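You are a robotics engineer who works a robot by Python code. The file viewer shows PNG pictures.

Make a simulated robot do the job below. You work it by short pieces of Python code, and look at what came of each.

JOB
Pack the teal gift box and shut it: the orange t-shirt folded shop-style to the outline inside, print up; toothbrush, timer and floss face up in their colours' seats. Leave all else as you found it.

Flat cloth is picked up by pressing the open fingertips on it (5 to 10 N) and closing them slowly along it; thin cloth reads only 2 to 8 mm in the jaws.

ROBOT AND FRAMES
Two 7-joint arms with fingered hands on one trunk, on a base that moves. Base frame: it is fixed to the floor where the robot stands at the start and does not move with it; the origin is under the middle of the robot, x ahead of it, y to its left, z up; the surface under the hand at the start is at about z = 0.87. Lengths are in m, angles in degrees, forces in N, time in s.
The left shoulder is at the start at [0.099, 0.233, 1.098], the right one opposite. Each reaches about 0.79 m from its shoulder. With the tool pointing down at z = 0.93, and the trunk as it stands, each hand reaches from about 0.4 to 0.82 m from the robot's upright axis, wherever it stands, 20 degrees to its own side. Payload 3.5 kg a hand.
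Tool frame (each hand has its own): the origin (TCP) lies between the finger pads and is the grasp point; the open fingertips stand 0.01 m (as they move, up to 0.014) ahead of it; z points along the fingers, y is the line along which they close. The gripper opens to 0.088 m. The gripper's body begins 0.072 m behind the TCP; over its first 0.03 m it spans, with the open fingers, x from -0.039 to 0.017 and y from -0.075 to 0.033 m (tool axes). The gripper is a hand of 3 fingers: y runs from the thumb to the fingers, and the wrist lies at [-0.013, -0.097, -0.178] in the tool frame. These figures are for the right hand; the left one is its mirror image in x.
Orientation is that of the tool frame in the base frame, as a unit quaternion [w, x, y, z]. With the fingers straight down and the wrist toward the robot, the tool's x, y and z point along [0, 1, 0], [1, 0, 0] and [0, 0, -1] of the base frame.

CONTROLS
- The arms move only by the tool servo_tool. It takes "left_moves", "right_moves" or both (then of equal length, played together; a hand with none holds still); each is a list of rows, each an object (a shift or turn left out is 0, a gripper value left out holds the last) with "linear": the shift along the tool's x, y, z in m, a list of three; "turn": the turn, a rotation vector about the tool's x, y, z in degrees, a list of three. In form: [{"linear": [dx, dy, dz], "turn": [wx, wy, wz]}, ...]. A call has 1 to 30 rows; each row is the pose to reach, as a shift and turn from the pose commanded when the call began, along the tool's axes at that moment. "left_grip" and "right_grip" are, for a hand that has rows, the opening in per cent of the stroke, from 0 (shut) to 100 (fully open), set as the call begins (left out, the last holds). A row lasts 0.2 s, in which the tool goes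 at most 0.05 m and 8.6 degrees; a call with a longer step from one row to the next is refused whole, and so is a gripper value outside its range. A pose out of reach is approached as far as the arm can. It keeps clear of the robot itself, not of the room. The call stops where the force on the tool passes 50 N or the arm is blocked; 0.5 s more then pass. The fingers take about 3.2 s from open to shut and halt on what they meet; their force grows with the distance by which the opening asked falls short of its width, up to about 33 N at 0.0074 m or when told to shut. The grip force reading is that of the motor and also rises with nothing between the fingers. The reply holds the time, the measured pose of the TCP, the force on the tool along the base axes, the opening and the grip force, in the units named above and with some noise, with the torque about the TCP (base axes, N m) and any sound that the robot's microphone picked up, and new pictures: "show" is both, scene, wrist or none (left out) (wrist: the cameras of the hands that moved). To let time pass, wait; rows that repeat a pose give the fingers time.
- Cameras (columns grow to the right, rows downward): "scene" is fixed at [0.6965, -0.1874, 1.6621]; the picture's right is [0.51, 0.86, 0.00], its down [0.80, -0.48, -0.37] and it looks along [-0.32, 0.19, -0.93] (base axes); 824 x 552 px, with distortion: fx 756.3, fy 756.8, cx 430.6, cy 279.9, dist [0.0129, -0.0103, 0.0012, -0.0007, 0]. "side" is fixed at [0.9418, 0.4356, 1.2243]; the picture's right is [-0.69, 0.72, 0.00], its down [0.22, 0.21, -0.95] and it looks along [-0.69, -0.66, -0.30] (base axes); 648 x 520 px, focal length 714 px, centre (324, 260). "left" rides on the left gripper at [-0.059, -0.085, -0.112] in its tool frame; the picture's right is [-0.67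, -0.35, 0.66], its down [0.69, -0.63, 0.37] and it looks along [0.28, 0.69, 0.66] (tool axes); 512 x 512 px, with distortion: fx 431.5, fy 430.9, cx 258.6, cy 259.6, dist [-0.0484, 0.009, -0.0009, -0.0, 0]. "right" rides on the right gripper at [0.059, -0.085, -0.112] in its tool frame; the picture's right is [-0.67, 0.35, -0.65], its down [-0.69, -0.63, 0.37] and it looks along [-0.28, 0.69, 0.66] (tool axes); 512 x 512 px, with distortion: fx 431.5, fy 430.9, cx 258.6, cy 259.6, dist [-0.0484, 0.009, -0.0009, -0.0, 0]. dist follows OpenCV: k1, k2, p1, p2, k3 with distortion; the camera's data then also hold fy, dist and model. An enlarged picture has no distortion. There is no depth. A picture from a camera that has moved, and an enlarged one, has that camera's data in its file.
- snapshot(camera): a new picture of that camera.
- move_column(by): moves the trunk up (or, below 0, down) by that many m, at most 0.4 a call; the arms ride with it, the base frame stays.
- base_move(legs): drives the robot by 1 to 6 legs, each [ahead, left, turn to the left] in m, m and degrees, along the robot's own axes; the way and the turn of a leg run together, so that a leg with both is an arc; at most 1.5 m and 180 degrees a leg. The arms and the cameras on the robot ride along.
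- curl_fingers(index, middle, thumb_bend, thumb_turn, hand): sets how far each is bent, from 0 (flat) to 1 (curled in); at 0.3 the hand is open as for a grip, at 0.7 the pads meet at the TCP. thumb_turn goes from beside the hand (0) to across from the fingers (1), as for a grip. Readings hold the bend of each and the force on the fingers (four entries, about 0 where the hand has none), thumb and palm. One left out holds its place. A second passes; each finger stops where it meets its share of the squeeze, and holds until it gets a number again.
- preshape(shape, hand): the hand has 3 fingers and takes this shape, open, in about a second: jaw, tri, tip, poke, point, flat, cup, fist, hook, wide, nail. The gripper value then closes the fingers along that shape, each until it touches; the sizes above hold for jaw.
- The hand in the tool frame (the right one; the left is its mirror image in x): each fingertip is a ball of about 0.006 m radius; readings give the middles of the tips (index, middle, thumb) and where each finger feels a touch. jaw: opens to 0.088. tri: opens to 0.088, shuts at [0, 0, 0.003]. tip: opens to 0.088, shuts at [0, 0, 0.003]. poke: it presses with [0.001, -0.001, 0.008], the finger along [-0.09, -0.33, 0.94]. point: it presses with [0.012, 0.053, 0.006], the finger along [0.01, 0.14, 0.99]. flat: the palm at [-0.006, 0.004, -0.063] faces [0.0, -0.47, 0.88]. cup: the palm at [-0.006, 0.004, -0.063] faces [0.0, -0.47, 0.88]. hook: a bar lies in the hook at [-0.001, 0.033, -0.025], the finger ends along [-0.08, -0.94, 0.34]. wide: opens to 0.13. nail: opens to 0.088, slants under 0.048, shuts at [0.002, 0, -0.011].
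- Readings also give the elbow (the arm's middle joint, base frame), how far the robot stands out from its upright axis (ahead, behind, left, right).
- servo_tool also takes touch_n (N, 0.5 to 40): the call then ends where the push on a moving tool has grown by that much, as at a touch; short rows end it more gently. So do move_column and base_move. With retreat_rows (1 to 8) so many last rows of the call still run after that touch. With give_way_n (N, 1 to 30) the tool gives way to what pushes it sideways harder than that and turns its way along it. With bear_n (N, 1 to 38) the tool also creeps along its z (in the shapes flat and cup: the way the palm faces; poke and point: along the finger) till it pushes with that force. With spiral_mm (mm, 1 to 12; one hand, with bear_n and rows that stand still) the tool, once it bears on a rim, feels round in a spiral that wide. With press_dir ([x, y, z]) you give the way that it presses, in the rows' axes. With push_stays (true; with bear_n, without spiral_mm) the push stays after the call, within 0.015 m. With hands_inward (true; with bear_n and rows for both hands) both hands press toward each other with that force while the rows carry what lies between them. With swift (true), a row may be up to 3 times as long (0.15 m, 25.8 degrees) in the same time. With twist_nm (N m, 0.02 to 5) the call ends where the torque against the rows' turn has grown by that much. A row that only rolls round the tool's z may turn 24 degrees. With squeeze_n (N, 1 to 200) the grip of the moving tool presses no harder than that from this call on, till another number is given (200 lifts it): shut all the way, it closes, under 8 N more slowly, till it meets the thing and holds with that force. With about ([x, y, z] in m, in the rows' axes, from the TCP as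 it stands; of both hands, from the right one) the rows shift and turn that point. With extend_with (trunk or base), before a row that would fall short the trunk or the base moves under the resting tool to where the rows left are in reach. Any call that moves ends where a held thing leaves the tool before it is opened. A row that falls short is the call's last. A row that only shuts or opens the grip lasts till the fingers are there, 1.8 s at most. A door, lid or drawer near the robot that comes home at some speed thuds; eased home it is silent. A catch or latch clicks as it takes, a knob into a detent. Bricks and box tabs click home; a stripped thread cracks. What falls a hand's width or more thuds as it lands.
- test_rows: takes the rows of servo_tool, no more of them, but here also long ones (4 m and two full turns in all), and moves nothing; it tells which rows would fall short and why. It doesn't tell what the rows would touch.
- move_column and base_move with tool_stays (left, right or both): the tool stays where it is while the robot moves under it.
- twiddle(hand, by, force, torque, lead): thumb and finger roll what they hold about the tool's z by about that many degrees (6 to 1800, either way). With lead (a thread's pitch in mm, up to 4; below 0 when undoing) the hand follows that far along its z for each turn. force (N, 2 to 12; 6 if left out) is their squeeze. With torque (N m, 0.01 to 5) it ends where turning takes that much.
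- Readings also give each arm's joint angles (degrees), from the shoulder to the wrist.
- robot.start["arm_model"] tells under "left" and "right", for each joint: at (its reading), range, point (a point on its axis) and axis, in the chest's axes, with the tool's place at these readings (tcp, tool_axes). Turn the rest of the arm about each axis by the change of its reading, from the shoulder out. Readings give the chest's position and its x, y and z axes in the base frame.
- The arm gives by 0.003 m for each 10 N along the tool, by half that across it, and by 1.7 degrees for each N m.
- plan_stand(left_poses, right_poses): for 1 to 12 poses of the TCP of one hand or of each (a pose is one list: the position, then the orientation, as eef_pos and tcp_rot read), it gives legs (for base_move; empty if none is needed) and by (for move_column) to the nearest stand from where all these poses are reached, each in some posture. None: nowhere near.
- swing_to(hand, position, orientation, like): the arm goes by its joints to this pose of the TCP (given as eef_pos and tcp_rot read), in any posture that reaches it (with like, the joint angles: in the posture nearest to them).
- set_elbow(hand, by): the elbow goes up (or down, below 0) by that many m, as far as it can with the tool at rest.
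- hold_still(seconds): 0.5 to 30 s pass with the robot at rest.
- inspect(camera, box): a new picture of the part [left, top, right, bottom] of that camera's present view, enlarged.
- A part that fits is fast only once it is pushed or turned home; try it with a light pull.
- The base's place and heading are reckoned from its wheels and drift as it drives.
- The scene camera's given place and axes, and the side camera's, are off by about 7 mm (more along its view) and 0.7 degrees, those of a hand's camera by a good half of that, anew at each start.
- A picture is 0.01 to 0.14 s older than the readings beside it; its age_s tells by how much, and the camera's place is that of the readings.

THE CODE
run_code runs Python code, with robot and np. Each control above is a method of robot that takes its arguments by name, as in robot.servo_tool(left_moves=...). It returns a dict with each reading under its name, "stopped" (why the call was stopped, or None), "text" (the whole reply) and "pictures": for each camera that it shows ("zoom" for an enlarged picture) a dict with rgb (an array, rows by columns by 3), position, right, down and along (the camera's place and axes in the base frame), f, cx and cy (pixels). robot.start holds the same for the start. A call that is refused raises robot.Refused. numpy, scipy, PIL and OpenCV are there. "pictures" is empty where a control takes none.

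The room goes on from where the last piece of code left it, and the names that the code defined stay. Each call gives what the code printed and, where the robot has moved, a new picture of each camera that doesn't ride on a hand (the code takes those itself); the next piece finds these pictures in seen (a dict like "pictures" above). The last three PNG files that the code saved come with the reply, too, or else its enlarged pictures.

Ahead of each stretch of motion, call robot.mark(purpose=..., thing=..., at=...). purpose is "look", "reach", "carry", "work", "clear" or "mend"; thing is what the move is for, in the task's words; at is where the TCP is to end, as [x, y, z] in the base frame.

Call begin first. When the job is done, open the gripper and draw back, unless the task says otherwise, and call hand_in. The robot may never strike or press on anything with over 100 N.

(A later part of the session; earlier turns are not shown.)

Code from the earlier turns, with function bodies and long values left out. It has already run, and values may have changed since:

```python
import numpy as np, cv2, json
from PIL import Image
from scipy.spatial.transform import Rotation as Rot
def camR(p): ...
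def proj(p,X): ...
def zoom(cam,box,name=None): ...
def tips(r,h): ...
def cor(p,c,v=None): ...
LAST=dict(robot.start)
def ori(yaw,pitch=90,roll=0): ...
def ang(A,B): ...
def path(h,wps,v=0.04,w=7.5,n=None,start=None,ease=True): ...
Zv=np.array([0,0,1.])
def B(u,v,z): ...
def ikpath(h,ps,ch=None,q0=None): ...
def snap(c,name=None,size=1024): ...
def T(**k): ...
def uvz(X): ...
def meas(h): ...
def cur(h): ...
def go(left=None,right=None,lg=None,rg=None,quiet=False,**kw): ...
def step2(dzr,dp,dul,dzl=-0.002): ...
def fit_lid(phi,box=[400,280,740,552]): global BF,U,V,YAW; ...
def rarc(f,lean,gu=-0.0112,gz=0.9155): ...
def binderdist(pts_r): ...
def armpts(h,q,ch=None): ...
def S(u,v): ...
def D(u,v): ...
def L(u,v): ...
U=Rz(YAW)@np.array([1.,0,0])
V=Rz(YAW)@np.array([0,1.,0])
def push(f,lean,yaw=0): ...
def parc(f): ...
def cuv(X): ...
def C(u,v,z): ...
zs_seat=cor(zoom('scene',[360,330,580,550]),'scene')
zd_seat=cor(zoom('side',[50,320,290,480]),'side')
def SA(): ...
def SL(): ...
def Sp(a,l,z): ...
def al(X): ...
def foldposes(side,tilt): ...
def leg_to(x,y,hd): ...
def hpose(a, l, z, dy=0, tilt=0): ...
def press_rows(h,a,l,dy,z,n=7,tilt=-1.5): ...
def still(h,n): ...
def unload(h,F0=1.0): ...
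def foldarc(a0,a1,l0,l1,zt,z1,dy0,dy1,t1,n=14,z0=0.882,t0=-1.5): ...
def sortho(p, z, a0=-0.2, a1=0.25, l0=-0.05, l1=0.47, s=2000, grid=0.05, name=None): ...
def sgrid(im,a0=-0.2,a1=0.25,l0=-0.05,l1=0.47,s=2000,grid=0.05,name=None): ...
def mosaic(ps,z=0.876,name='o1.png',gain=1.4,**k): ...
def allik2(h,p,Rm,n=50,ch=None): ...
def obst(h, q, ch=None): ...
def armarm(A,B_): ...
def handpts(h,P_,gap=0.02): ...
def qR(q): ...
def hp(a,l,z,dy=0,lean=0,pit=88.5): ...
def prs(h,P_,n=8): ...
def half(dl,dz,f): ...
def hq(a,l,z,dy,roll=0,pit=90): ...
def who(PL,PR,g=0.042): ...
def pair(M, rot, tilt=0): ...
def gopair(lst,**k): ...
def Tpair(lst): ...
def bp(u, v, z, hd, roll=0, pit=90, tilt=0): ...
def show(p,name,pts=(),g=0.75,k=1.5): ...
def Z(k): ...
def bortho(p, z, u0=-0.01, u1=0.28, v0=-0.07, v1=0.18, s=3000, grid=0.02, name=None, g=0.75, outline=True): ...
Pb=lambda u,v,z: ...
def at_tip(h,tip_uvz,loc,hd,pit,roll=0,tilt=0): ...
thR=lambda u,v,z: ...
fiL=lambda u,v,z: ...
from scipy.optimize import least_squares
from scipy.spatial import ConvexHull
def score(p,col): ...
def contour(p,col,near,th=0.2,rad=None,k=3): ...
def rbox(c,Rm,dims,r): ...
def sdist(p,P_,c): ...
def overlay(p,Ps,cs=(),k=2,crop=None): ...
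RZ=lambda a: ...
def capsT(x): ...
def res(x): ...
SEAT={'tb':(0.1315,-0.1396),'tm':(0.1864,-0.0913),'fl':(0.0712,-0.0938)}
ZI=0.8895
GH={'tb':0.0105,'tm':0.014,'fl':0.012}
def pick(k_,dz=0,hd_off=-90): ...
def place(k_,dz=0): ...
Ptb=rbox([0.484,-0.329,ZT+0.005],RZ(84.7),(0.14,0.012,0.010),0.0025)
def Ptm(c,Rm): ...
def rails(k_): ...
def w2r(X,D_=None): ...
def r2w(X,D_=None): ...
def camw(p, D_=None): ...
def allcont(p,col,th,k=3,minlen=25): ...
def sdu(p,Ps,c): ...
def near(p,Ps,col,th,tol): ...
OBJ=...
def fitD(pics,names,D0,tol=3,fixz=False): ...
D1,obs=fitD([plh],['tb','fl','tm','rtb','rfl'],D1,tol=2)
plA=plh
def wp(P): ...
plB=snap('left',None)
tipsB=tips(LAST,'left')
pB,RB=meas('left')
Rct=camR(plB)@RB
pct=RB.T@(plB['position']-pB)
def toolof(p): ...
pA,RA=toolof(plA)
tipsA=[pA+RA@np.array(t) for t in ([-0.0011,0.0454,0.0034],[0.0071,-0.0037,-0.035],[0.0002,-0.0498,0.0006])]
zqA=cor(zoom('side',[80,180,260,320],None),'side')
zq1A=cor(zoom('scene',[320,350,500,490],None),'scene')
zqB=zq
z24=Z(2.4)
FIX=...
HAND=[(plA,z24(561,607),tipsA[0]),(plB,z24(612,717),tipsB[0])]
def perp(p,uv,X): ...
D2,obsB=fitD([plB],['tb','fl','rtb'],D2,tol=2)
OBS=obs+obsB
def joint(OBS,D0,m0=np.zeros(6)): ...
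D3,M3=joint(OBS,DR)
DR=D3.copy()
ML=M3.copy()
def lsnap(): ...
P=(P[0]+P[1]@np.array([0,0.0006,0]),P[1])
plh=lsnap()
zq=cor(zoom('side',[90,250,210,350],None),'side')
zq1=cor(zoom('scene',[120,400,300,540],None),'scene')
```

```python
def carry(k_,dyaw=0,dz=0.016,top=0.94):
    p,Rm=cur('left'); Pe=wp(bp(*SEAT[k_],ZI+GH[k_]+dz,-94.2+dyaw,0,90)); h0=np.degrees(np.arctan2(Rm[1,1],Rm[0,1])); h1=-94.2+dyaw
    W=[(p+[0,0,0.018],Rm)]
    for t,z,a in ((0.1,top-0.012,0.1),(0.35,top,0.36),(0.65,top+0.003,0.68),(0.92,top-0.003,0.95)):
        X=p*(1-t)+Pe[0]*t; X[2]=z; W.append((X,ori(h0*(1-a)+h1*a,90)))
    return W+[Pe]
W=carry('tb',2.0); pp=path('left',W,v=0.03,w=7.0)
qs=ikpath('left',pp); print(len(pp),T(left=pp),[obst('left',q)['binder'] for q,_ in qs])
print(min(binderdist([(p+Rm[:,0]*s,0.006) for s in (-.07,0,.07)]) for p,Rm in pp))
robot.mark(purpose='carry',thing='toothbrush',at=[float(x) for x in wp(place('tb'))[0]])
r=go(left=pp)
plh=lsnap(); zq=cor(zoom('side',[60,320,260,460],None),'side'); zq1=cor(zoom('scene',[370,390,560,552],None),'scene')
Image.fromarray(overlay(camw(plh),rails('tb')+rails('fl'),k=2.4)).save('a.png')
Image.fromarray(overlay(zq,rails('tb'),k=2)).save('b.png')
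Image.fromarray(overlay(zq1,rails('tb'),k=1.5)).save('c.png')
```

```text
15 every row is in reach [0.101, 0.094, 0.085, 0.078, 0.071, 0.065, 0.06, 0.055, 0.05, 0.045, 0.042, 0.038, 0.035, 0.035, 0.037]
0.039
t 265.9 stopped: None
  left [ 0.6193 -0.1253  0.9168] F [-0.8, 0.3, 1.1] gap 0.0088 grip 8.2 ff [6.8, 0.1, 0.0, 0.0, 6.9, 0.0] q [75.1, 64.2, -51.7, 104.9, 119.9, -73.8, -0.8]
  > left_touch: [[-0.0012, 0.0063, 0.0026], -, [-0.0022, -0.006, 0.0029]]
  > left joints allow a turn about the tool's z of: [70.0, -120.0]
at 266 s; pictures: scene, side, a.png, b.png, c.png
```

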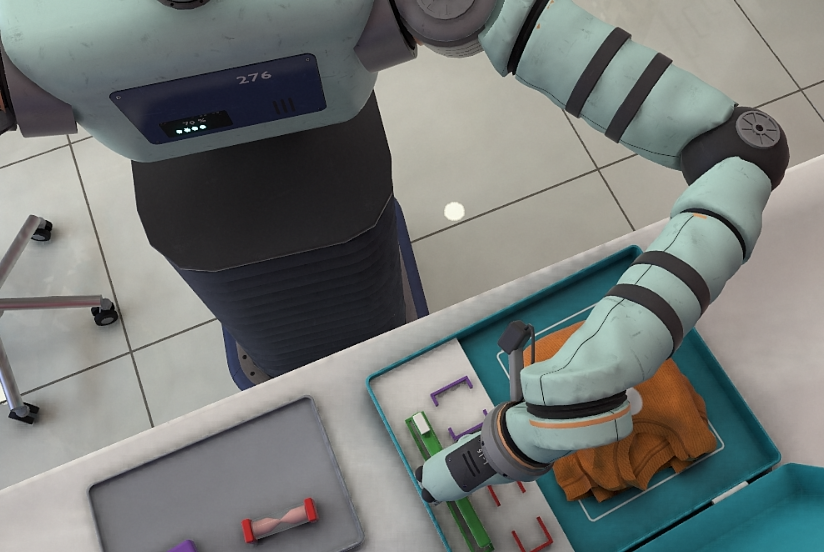

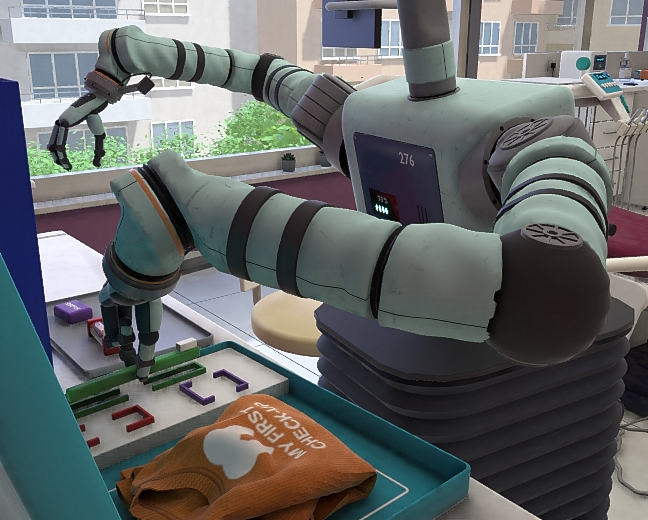

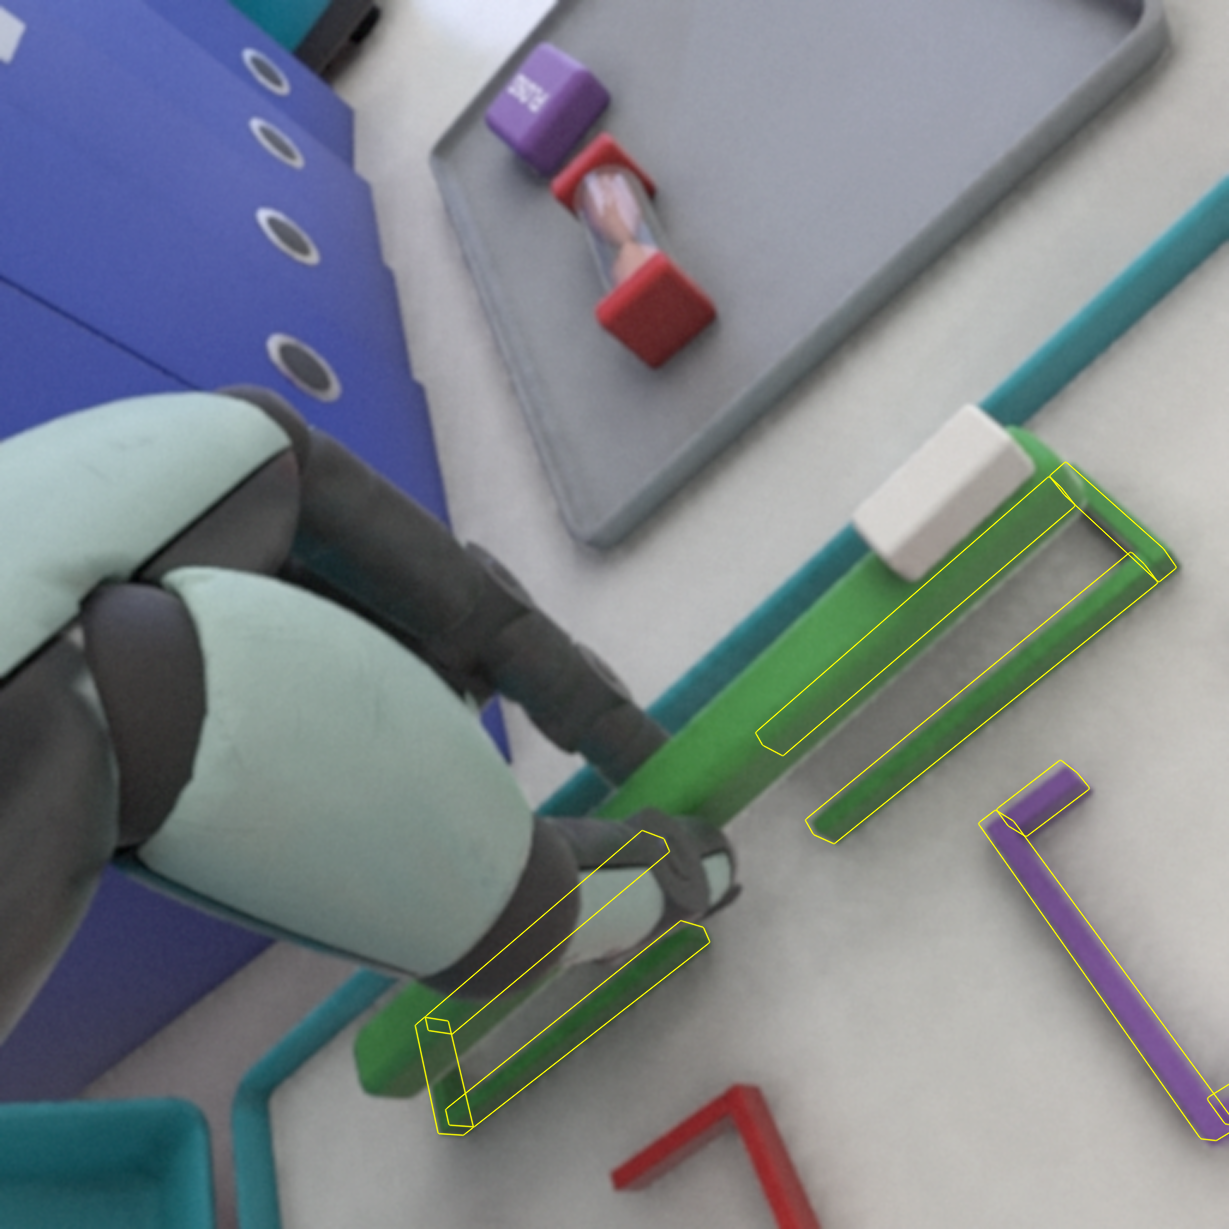

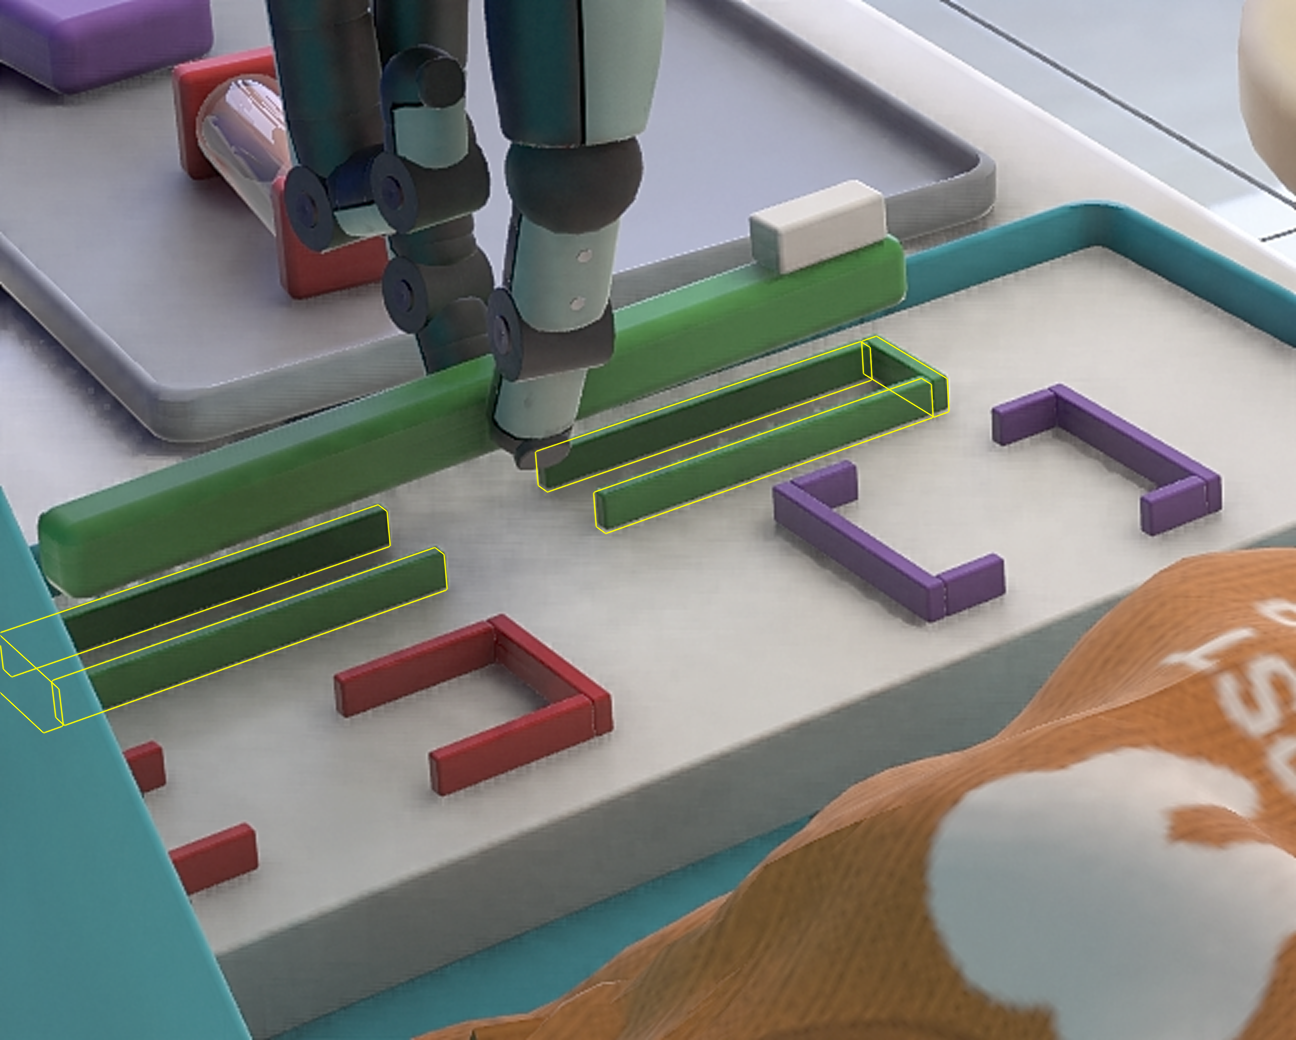

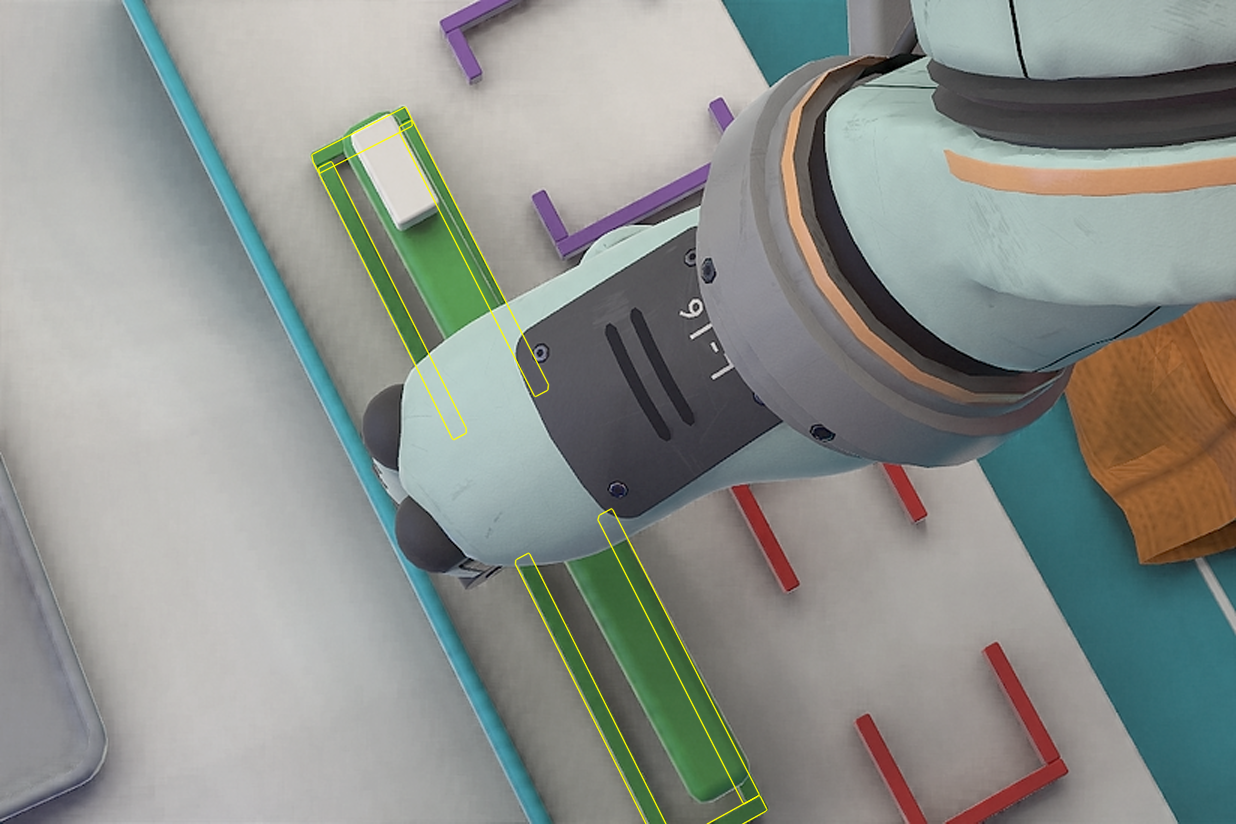

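```python
from scipy.ndimage import map_coordinates
def edges(p,Ps,col,th,rng_mm,step=3):
    img=cv2.GaussianBlur(p['rgb'].astype(np.float32),(0,0),0.6); sc=score(p,col); H_,W_=sc.shape; out=[]
    for P_ in Ps:
        uv=proj(p,P_); uv=uv[ConvexHull(uv).vertices]; pxmm=p['f']/np.linalg.norm(P_.mean(0)-p['position'])/1000; c=[]
        cl=np.r_[0,np.cumsum(np.linalg.norm(np.roll(uv,-1,0)-uv,axis=1))]; uvc=np.vstack([uv,uv[:1]]); ctr=uv.mean(0)
        for s in np.arange(0,cl[-1],step):
            i=min(np.searchsorted(cl,s,'right')-1,len(uv)-1); d=uvc[i+1]-uvc[i]; x=uvc[i]+d*(s-cl[i])/max(np.linalg.norm(d),1e-9); n=np.array([d[1],-d[0]])/np.linalg.norm(d)
            if n@(x-ctr)<0: n=-n
            if not(5<x[0]<W_-6 and 5<x[1]<H_-6): continue
            t=np.arange(-rng_mm*pxmm,rng_mm*pxmm+.01,0.2); xy=x+t[:,None]*n
            pr=np.stack([map_coordinates(img[...,j],[xy[:,1],xy[:,0]],order=3,mode='nearest',prefilter=False) for j in range(3)],1); g=np.linalg.norm(np.gradient(np.sqrt(pr.clip(1)),axis=0),axis=1)*5
            j=int(np.argmax(g))
            if j in(0,len(t)-1) or g[j]<0.25: continue
            xi=xy[j]-n*1.6*pxmm; xo=xy[j]+n*1.2*pxmm
            si=map_coordinates(sc,[[xi[1]],[xi[0]]],order=1)[0]; so=map_coordinates(sc,[[xo[1]],[xo[0]]],order=1)[0]
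            if si>th and so<th*0.8: c.append(xy[j])
        out.append(np.array(c).reshape(-1,2))
    return out
MODEL={'tb':(lambda c,Rm:[rbox(c,Rm,(0.14,0.012,0.010),0.0025)],'green',0.14),'fl':(lambda c,Rm:[rbox(c,Rm,(0.044,0.034,0.016),0.004)],'purple',0.12),'tm':(Ptm,'red',0.17)}
Rb=np.c_[U,V,Zv]
def poseof(x): return B(*x[:3]),Rb@Rot.from_euler('ZYX',x[3:6],degrees=True).as_matrix()
def fitobj(k_,views,x0,rngs=(3,1.5,1.0),prior=(0,0,0,0,0.3,0.3),name=None):
    f,col,th=MODEL[k_]; x=np.array(x0,float)
    for rg_ in rngs:
        E=[edges(p,f(*poseof(x)),col,th,rg_) for p in views]
        def res(y):
            Ps=f(*poseof(y)); return np.concatenate([sdist(p,P_,c) for p,cc in zip(views,E) for P_,c in zip(Ps,cc) if len(c)]+[(y-np.array(x0))*np.array(prior)])
        o=least_squares(res,x,loss='soft_l1' if rg_>2 else 'cauchy',f_scale=0.3,x_scale=[1e-3]*3+[1]*3); x=o.x
    print(k_,'uvz',x[:3].round(4),'yaw,pitch,roll',x[3:].round(2),'med',np.median(abs(o.fun)).round(2),[sum(map(len,e)) for e in E])
    if name:
        for p,e,n_ in zip(views,E,name): Image.fromarray(overlay(p,f(*poseof(x)),e,k=1250/p['rgb'].shape[1])).save(n_+'.png')
    return x
c0=uvz(r2w(meas('left')[0]))-[0,0,0.0055]; print(c0)
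xt=fitobj('tb',[camw(plh),zq,zq1],np.r_[c0,0,0,0],name='abc')
xt2=fitobj('tb',[zq,zq1],xt); xt3=fitobj('tb',[camw(plh)],xt,prior=(0,0,1000,0,1,1))
```

```text
[ 0.131  -0.1384  0.9106]
tb uvz [ 0.1296 -0.1375  0.912 ] yaw,pitch,roll [ 1.36 -0.05 -0.36] med 0.16 [174, 179, 178]
tb uvz [ 0.1298 -0.1375  0.912 ] yaw,pitch,roll [ 1.34 -0.18  0.49] med 0.09 [172, 178]
tb uvz [ 0.13   -0.1348  0.9157] yaw,pitch,roll [-0.79  3.41 -0.39] med 0.09 [175]
at 266 s; pictures: a.png, b.png, c.png
```

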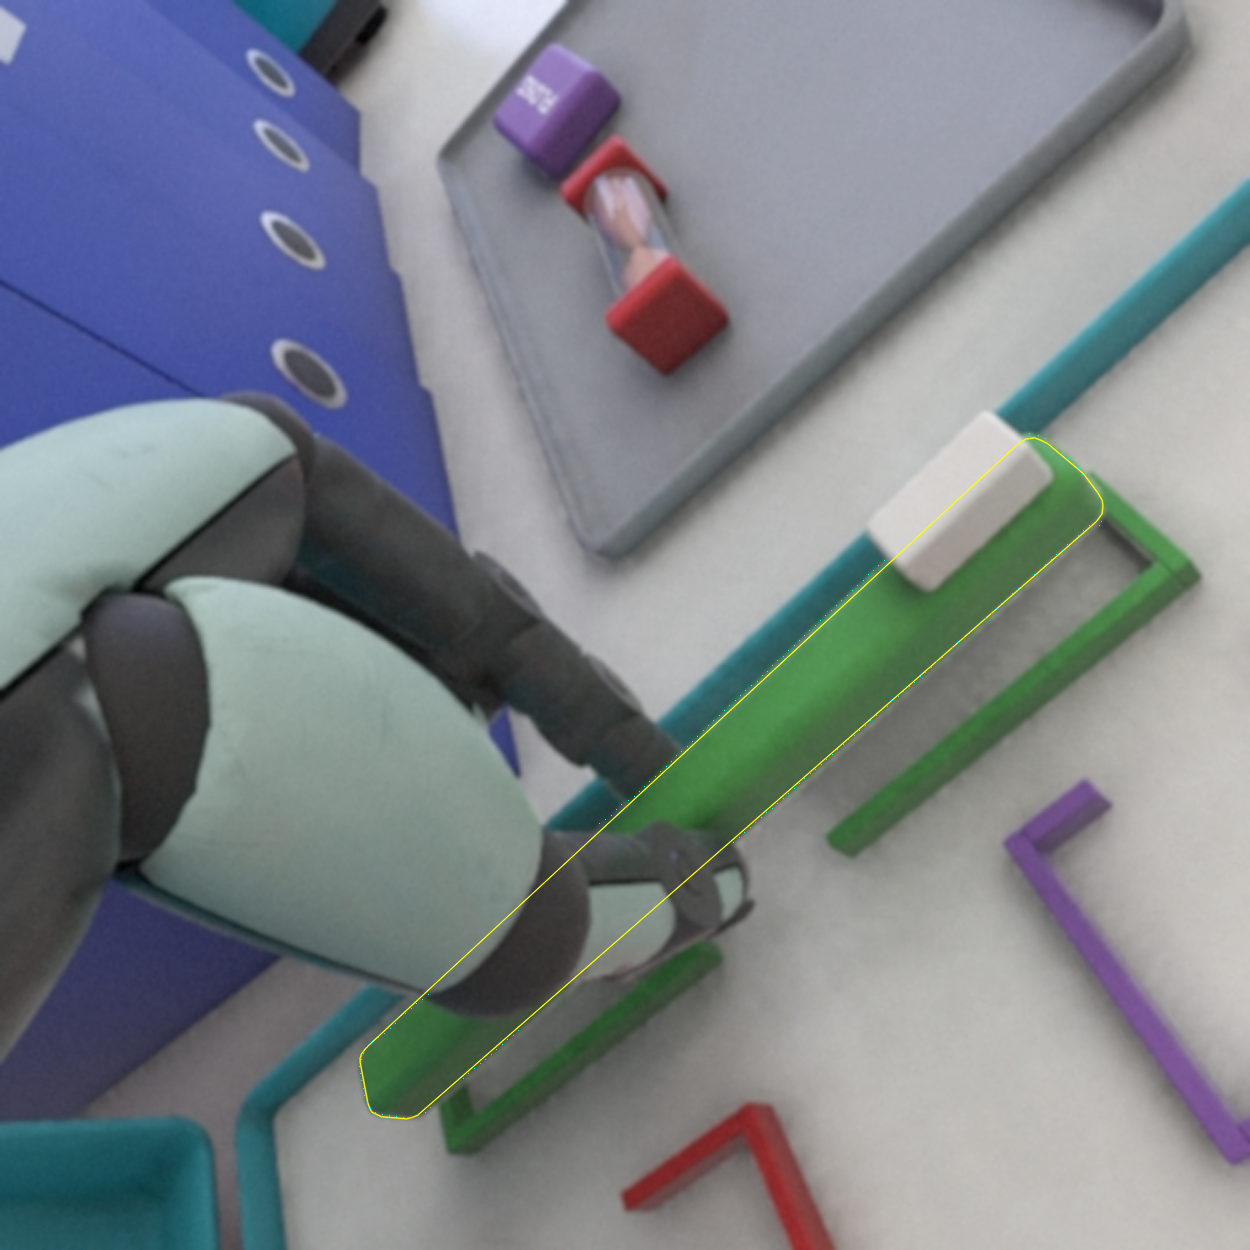

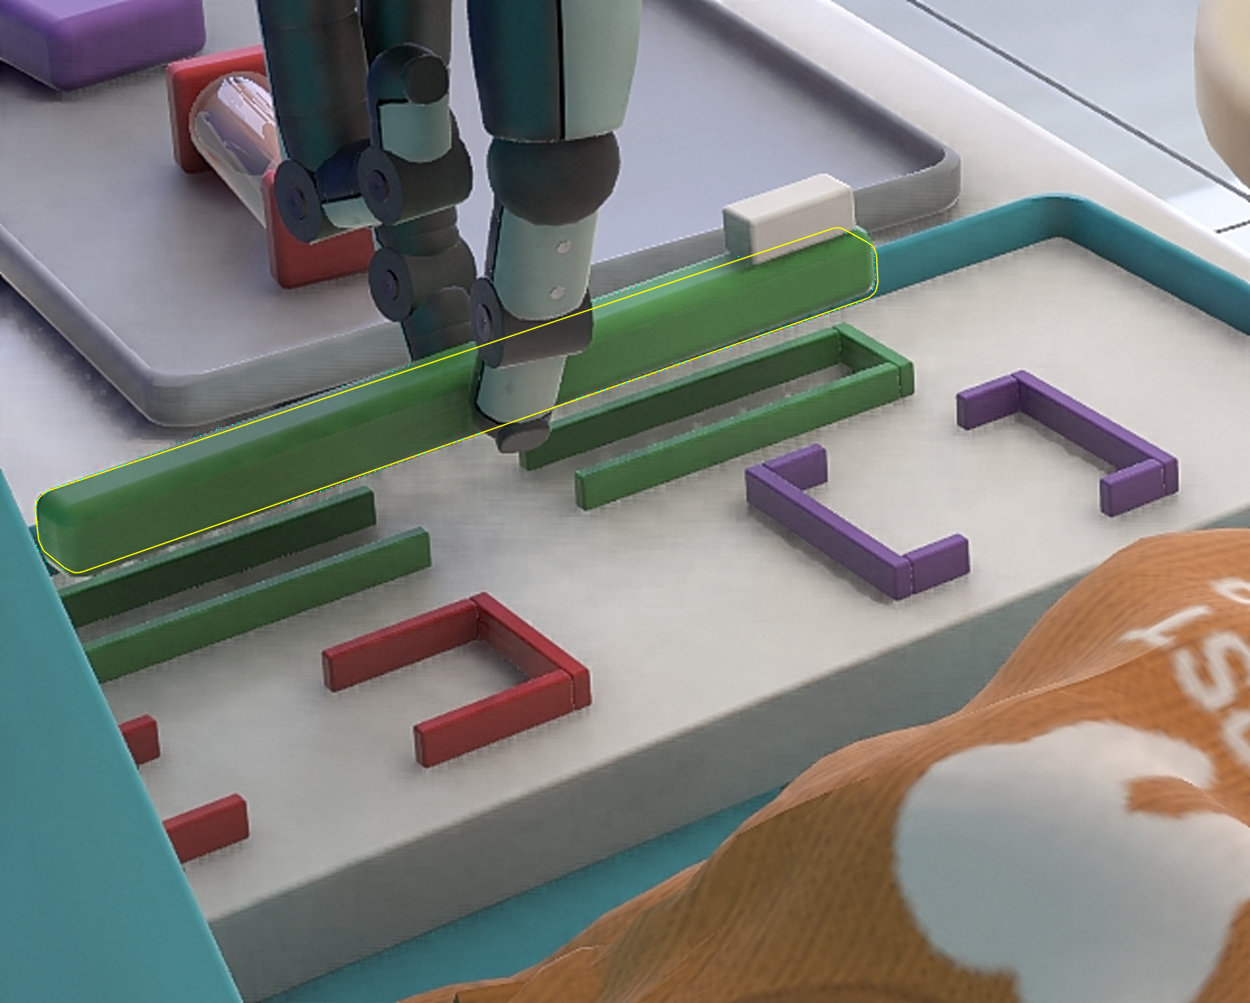

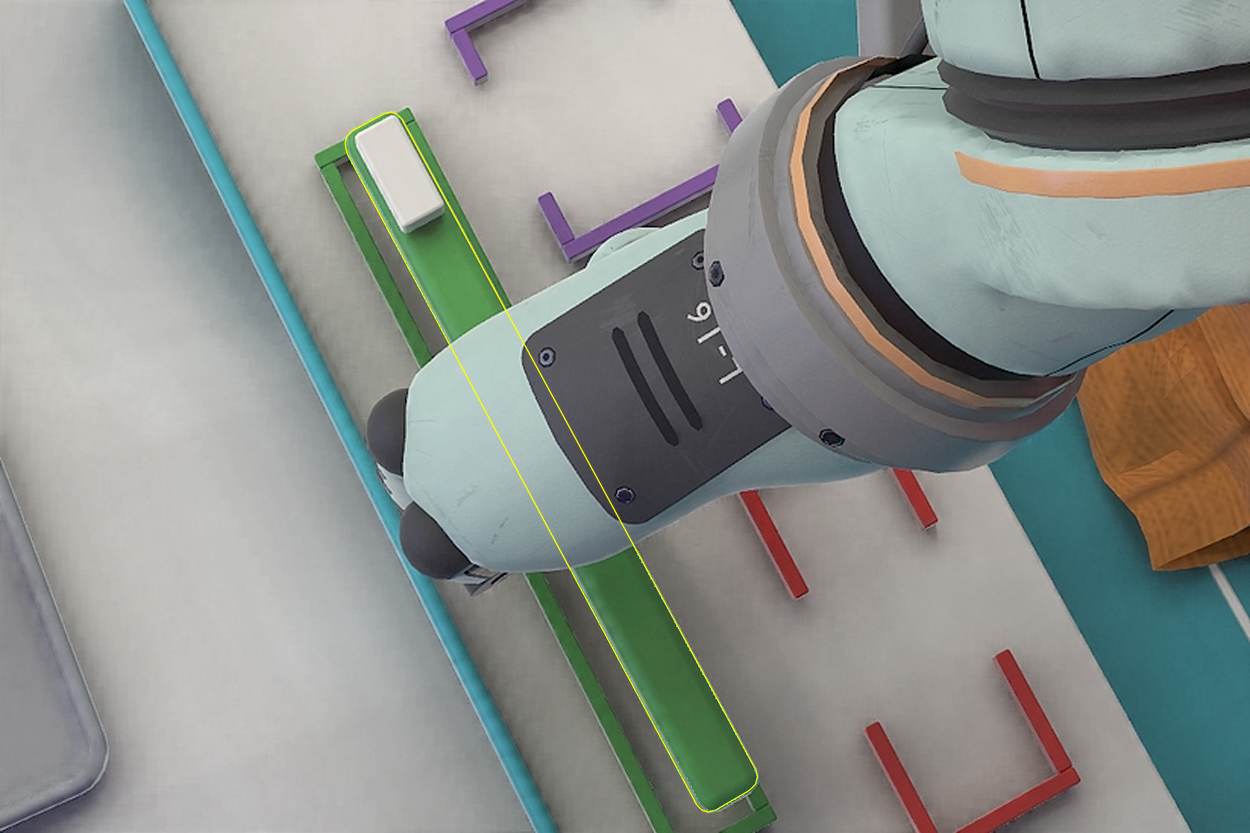

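```python
def railsx(k_,x):
    c=B(*SEAT[k_],ZI); return [(P_-c)@RZ(x[3]).T+c+x[0]*U+x[1]*V+x[2]*Zv for P_ in rails(k_)]
RC={'tb':('green',0.14),'tm':('red',0.17),'fl':('purple',0.12)}
def fitseat(k_,views):
    x=np.zeros(4)
    for it in range(2):
        E=[np.vstack(edges(p,[P_ for P_ in railsx(k_,x)],*RC[k_],1.0)) for p in views]
        o=least_squares(lambda y:np.concatenate([sdu(p,railsx(k_,y),c) for p,c in zip(views,E) if len(c)]),x,loss='cauchy',f_scale=0.25,x_scale=[1e-3]*3+[1]); x=o.x
    print('seat',k_,x.round(4),np.median(abs(o.fun)).round(2),[len(e) for e in E]); return x
SX={k_:fitseat(k_,[zs_seat,zd_seat]) for k_ in SEAT}
sx=fitseat('tb',[zq,zq1])
HZO={'tb':0.005,'tm':0.011,'fl':0.008}
def align(k_,x,sx,dz,level=True):
    # pose command that puts the held thing dz above its seated pose
    c,Ro=poseof(x if level else np.r_[x[:4],0,0]); ct,Rt=poseof([SEAT[k_][0]+sx[0],SEAT[k_][1]+sx[1],ZI+sx[2]+HZO[k_]+dz,sx[3],0,0])
    dR=Rt@Ro.T; p,Rm=cur('left'); return (w2r(ct)+dR@(p-w2r(c)),dR@Rm)
xa=(xt+xt2)/2
P=align('tb',xa,sx,0.0075,level=False); print(P[0]-cur('left')[0],ang(P[1],cur('left')[1]))
r=go(left=path('left',[P],n=3))
plh=lsnap(); zq=cor(zoom('side',[60,320,260,460],None),'side'); zq1=cor(zoom('scene',[370,390,560,552],None),'scene')
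xt=fitobj('tb',[camw(plh),zq,zq1],[*SEAT['tb'],ZI+0.0125,0,0,0],rngs=(1.5,1.0),name='abc')
```

```text
seat tb [-0.0001  0.0002  0.0006  0.2235] 0.16 [438, 389]
seat tm [0.     0.     0.0005 0.1384] 0.12 [221, 183]
seat fl [-0.      0.0002  0.0005  0.0952] 0.1 [200, 187]
seat tb [-0.      0.0001  0.0005  0.1933] 0.11 [449, 390]
[ 0.0016 -0.0021 -0.0095] 1.157102535557776
t 266.7 stopped: None
  left [ 0.6211 -0.1278  0.9071] F [-0.1, 1.4, 1.6] gap 0.0088 grip 8.1 ff [6.8, 0.0, 0.0, 0.1, 6.8, 0.1] q [74.2, 63.1, -51.8, 103.9, 119.4, -73.6, -3.0]
  > left_touch: [[-0.0004, 0.0062, 0.003], -, [-0.001, -0.0055, 0.0024]]
  > left joints allow a turn about the tool's z of: [70.0, -120.0]
tb uvz [ 0.1315 -0.1379  0.9043] yaw,pitch,roll [  0.52  -0.4  -10.73] med 0.13 [164, 136, 26]
at 267 s; pictures: scene, side, a.png, b.png, c.png
```

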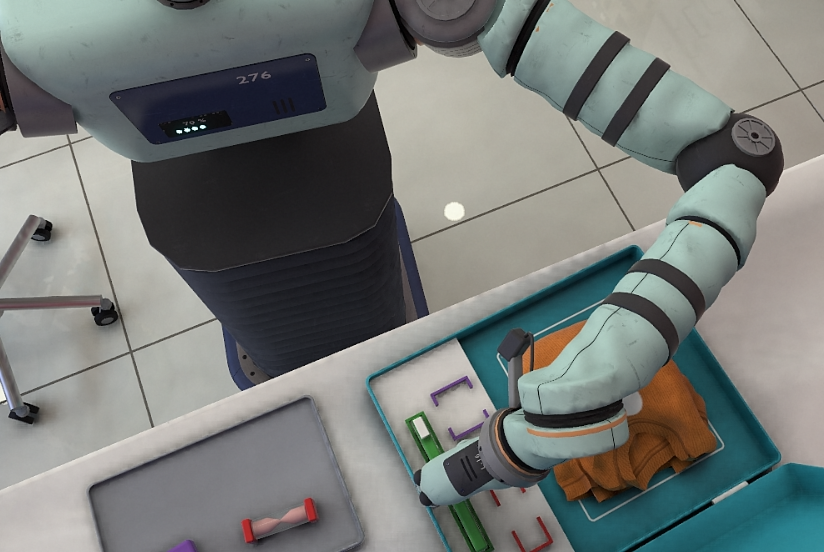

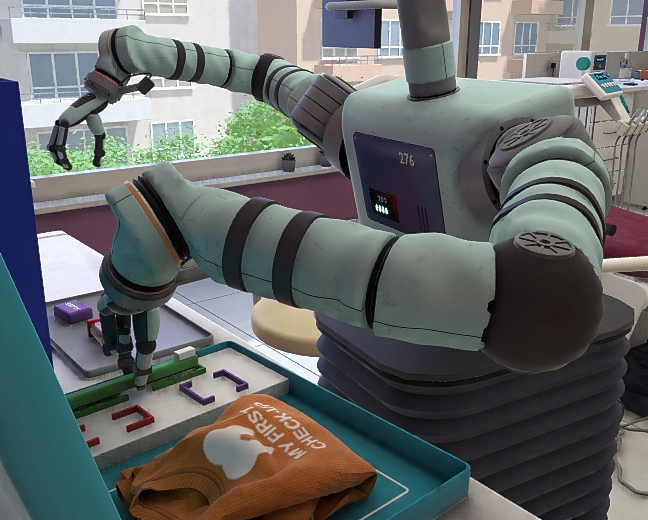

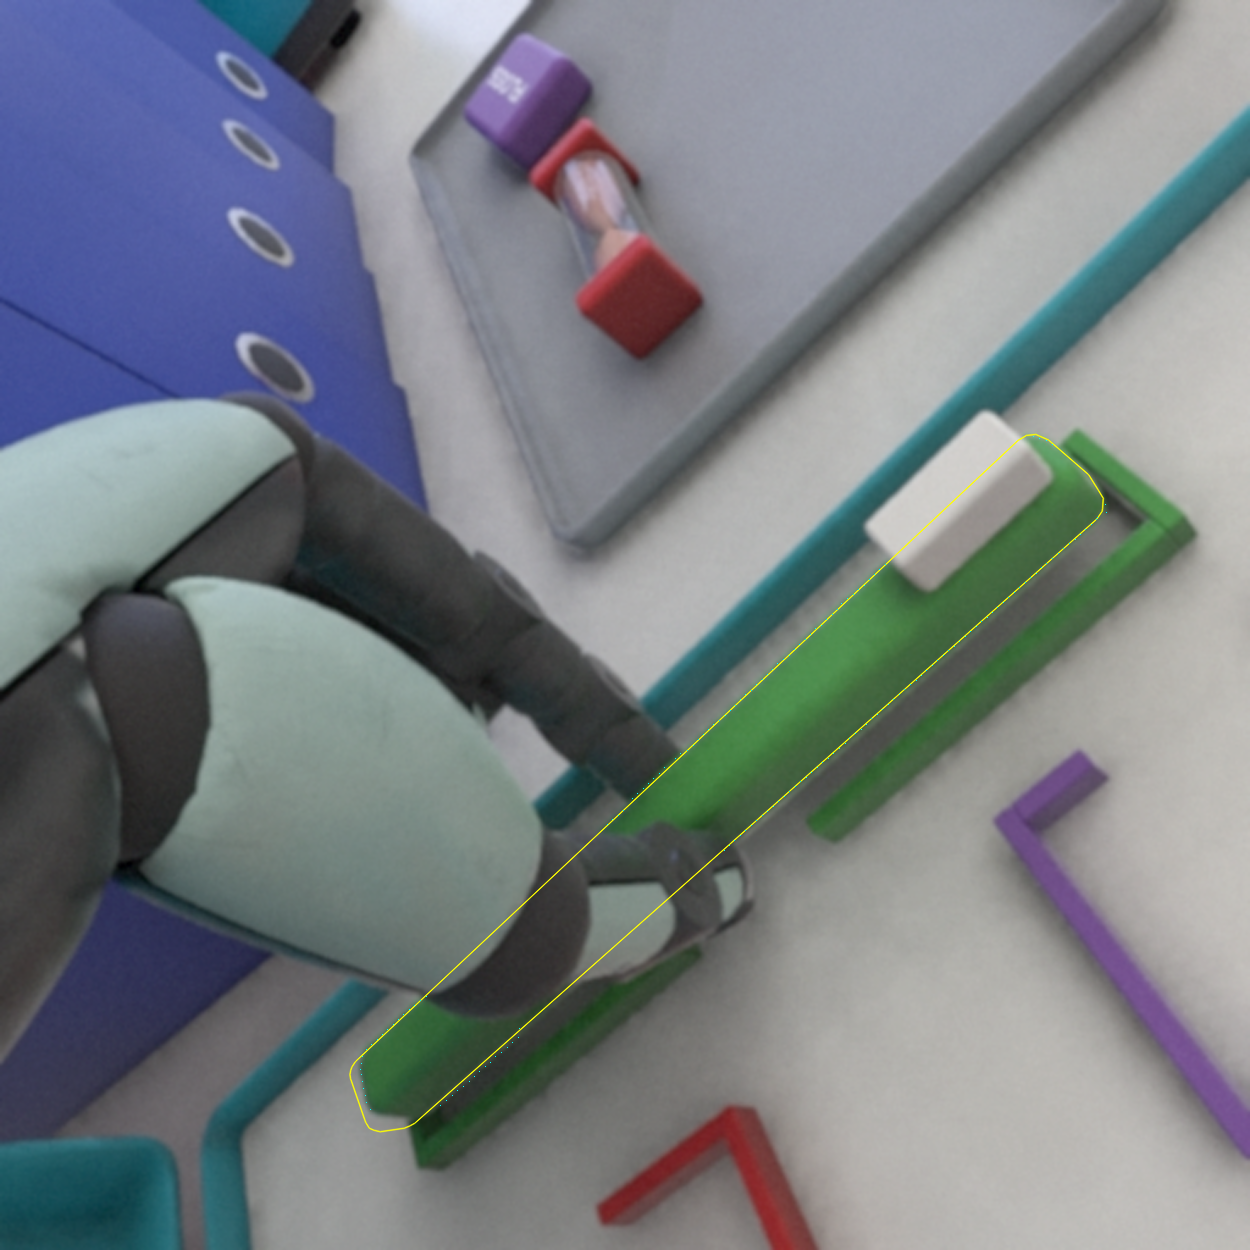

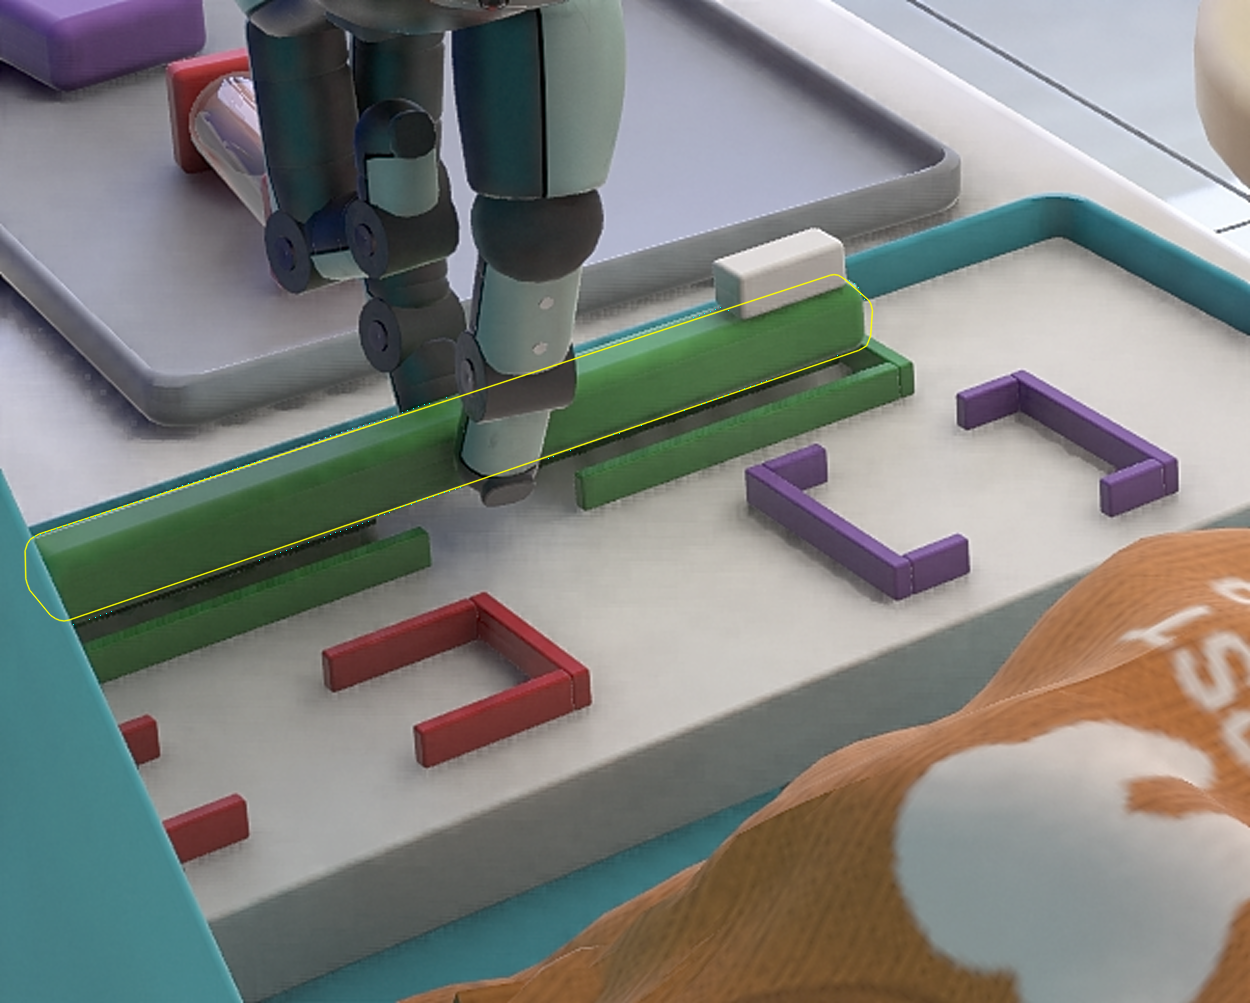

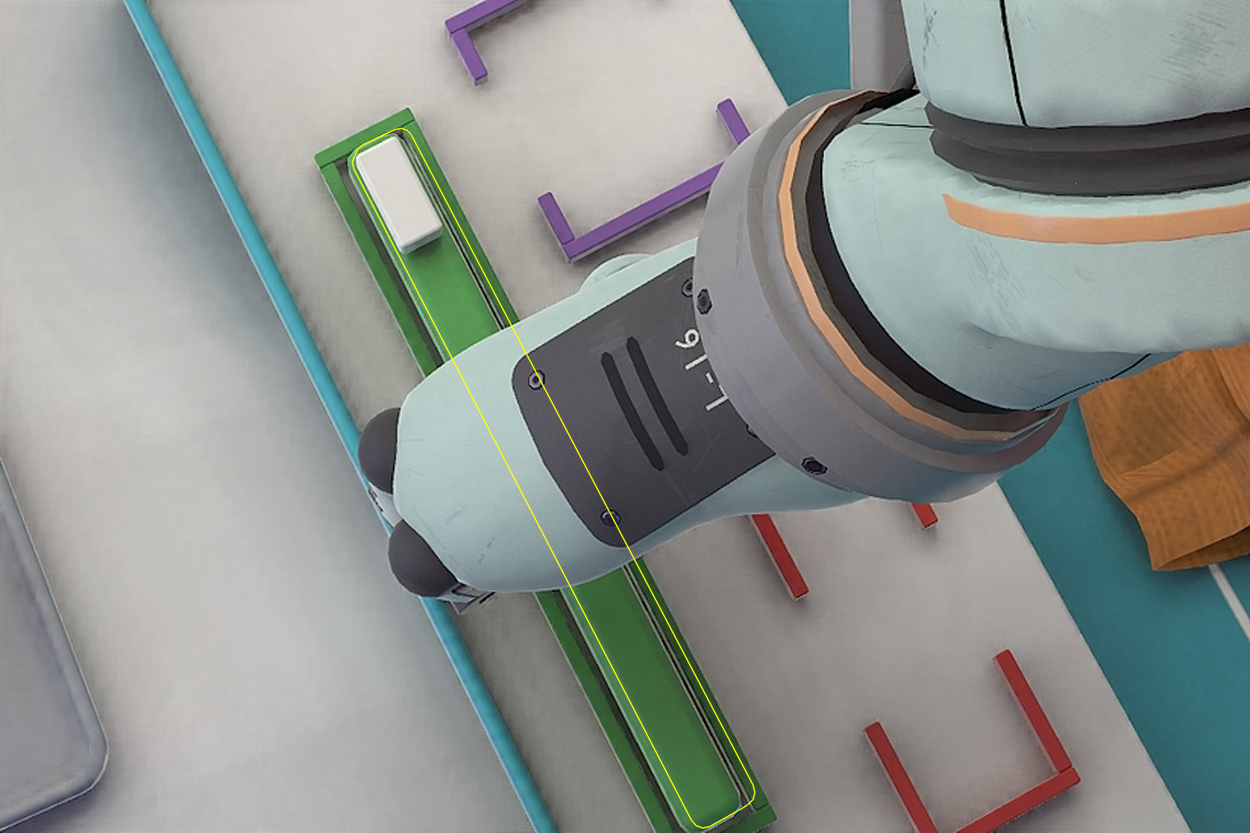

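```python
p,Rm=cur('left'); P=(p-[0,0,0.0070],Rm)
r=go(left=path('left',[P],n=3))
print(uvz(r2w(meas('left')[0])))
plh=lsnap(); zq=cor(zoom('side',[60,320,260,460],None),'side'); zq1=cor(zoom('scene',[370,390,560,552],None),'scene')
Pst=MODEL['tb'][0](*poseof([*SEAT['tb'],ZI+0.0055,0.2,0,0]))
Image.fromarray(overlay(zq,Pst,k=2)).save('b.png'); show(zq1,'c.png',k=1.5)
```

```text
t 267.6 stopped: None
  left [ 0.6205 -0.128   0.9   ] F [0.0, 0.4, 1.4] gap 0.0088 grip 8.3 ff [7.0, 0.0, 0.0, 0.1, 6.9, 0.0] q [73.4, 62.8, -51.9, 104.0, 118.5, -72.9, -3.4]
  > left_touch: [[-0.0013, 0.0054, 0.0021], -, [-0.0011, -0.0056, 0.0019]]
  > left joints allow a turn about the tool's z of: [70.0, -120.0]
[ 0.1324 -0.141   0.8993]
at 268 s; pictures: scene, side, b.png, c.png
```

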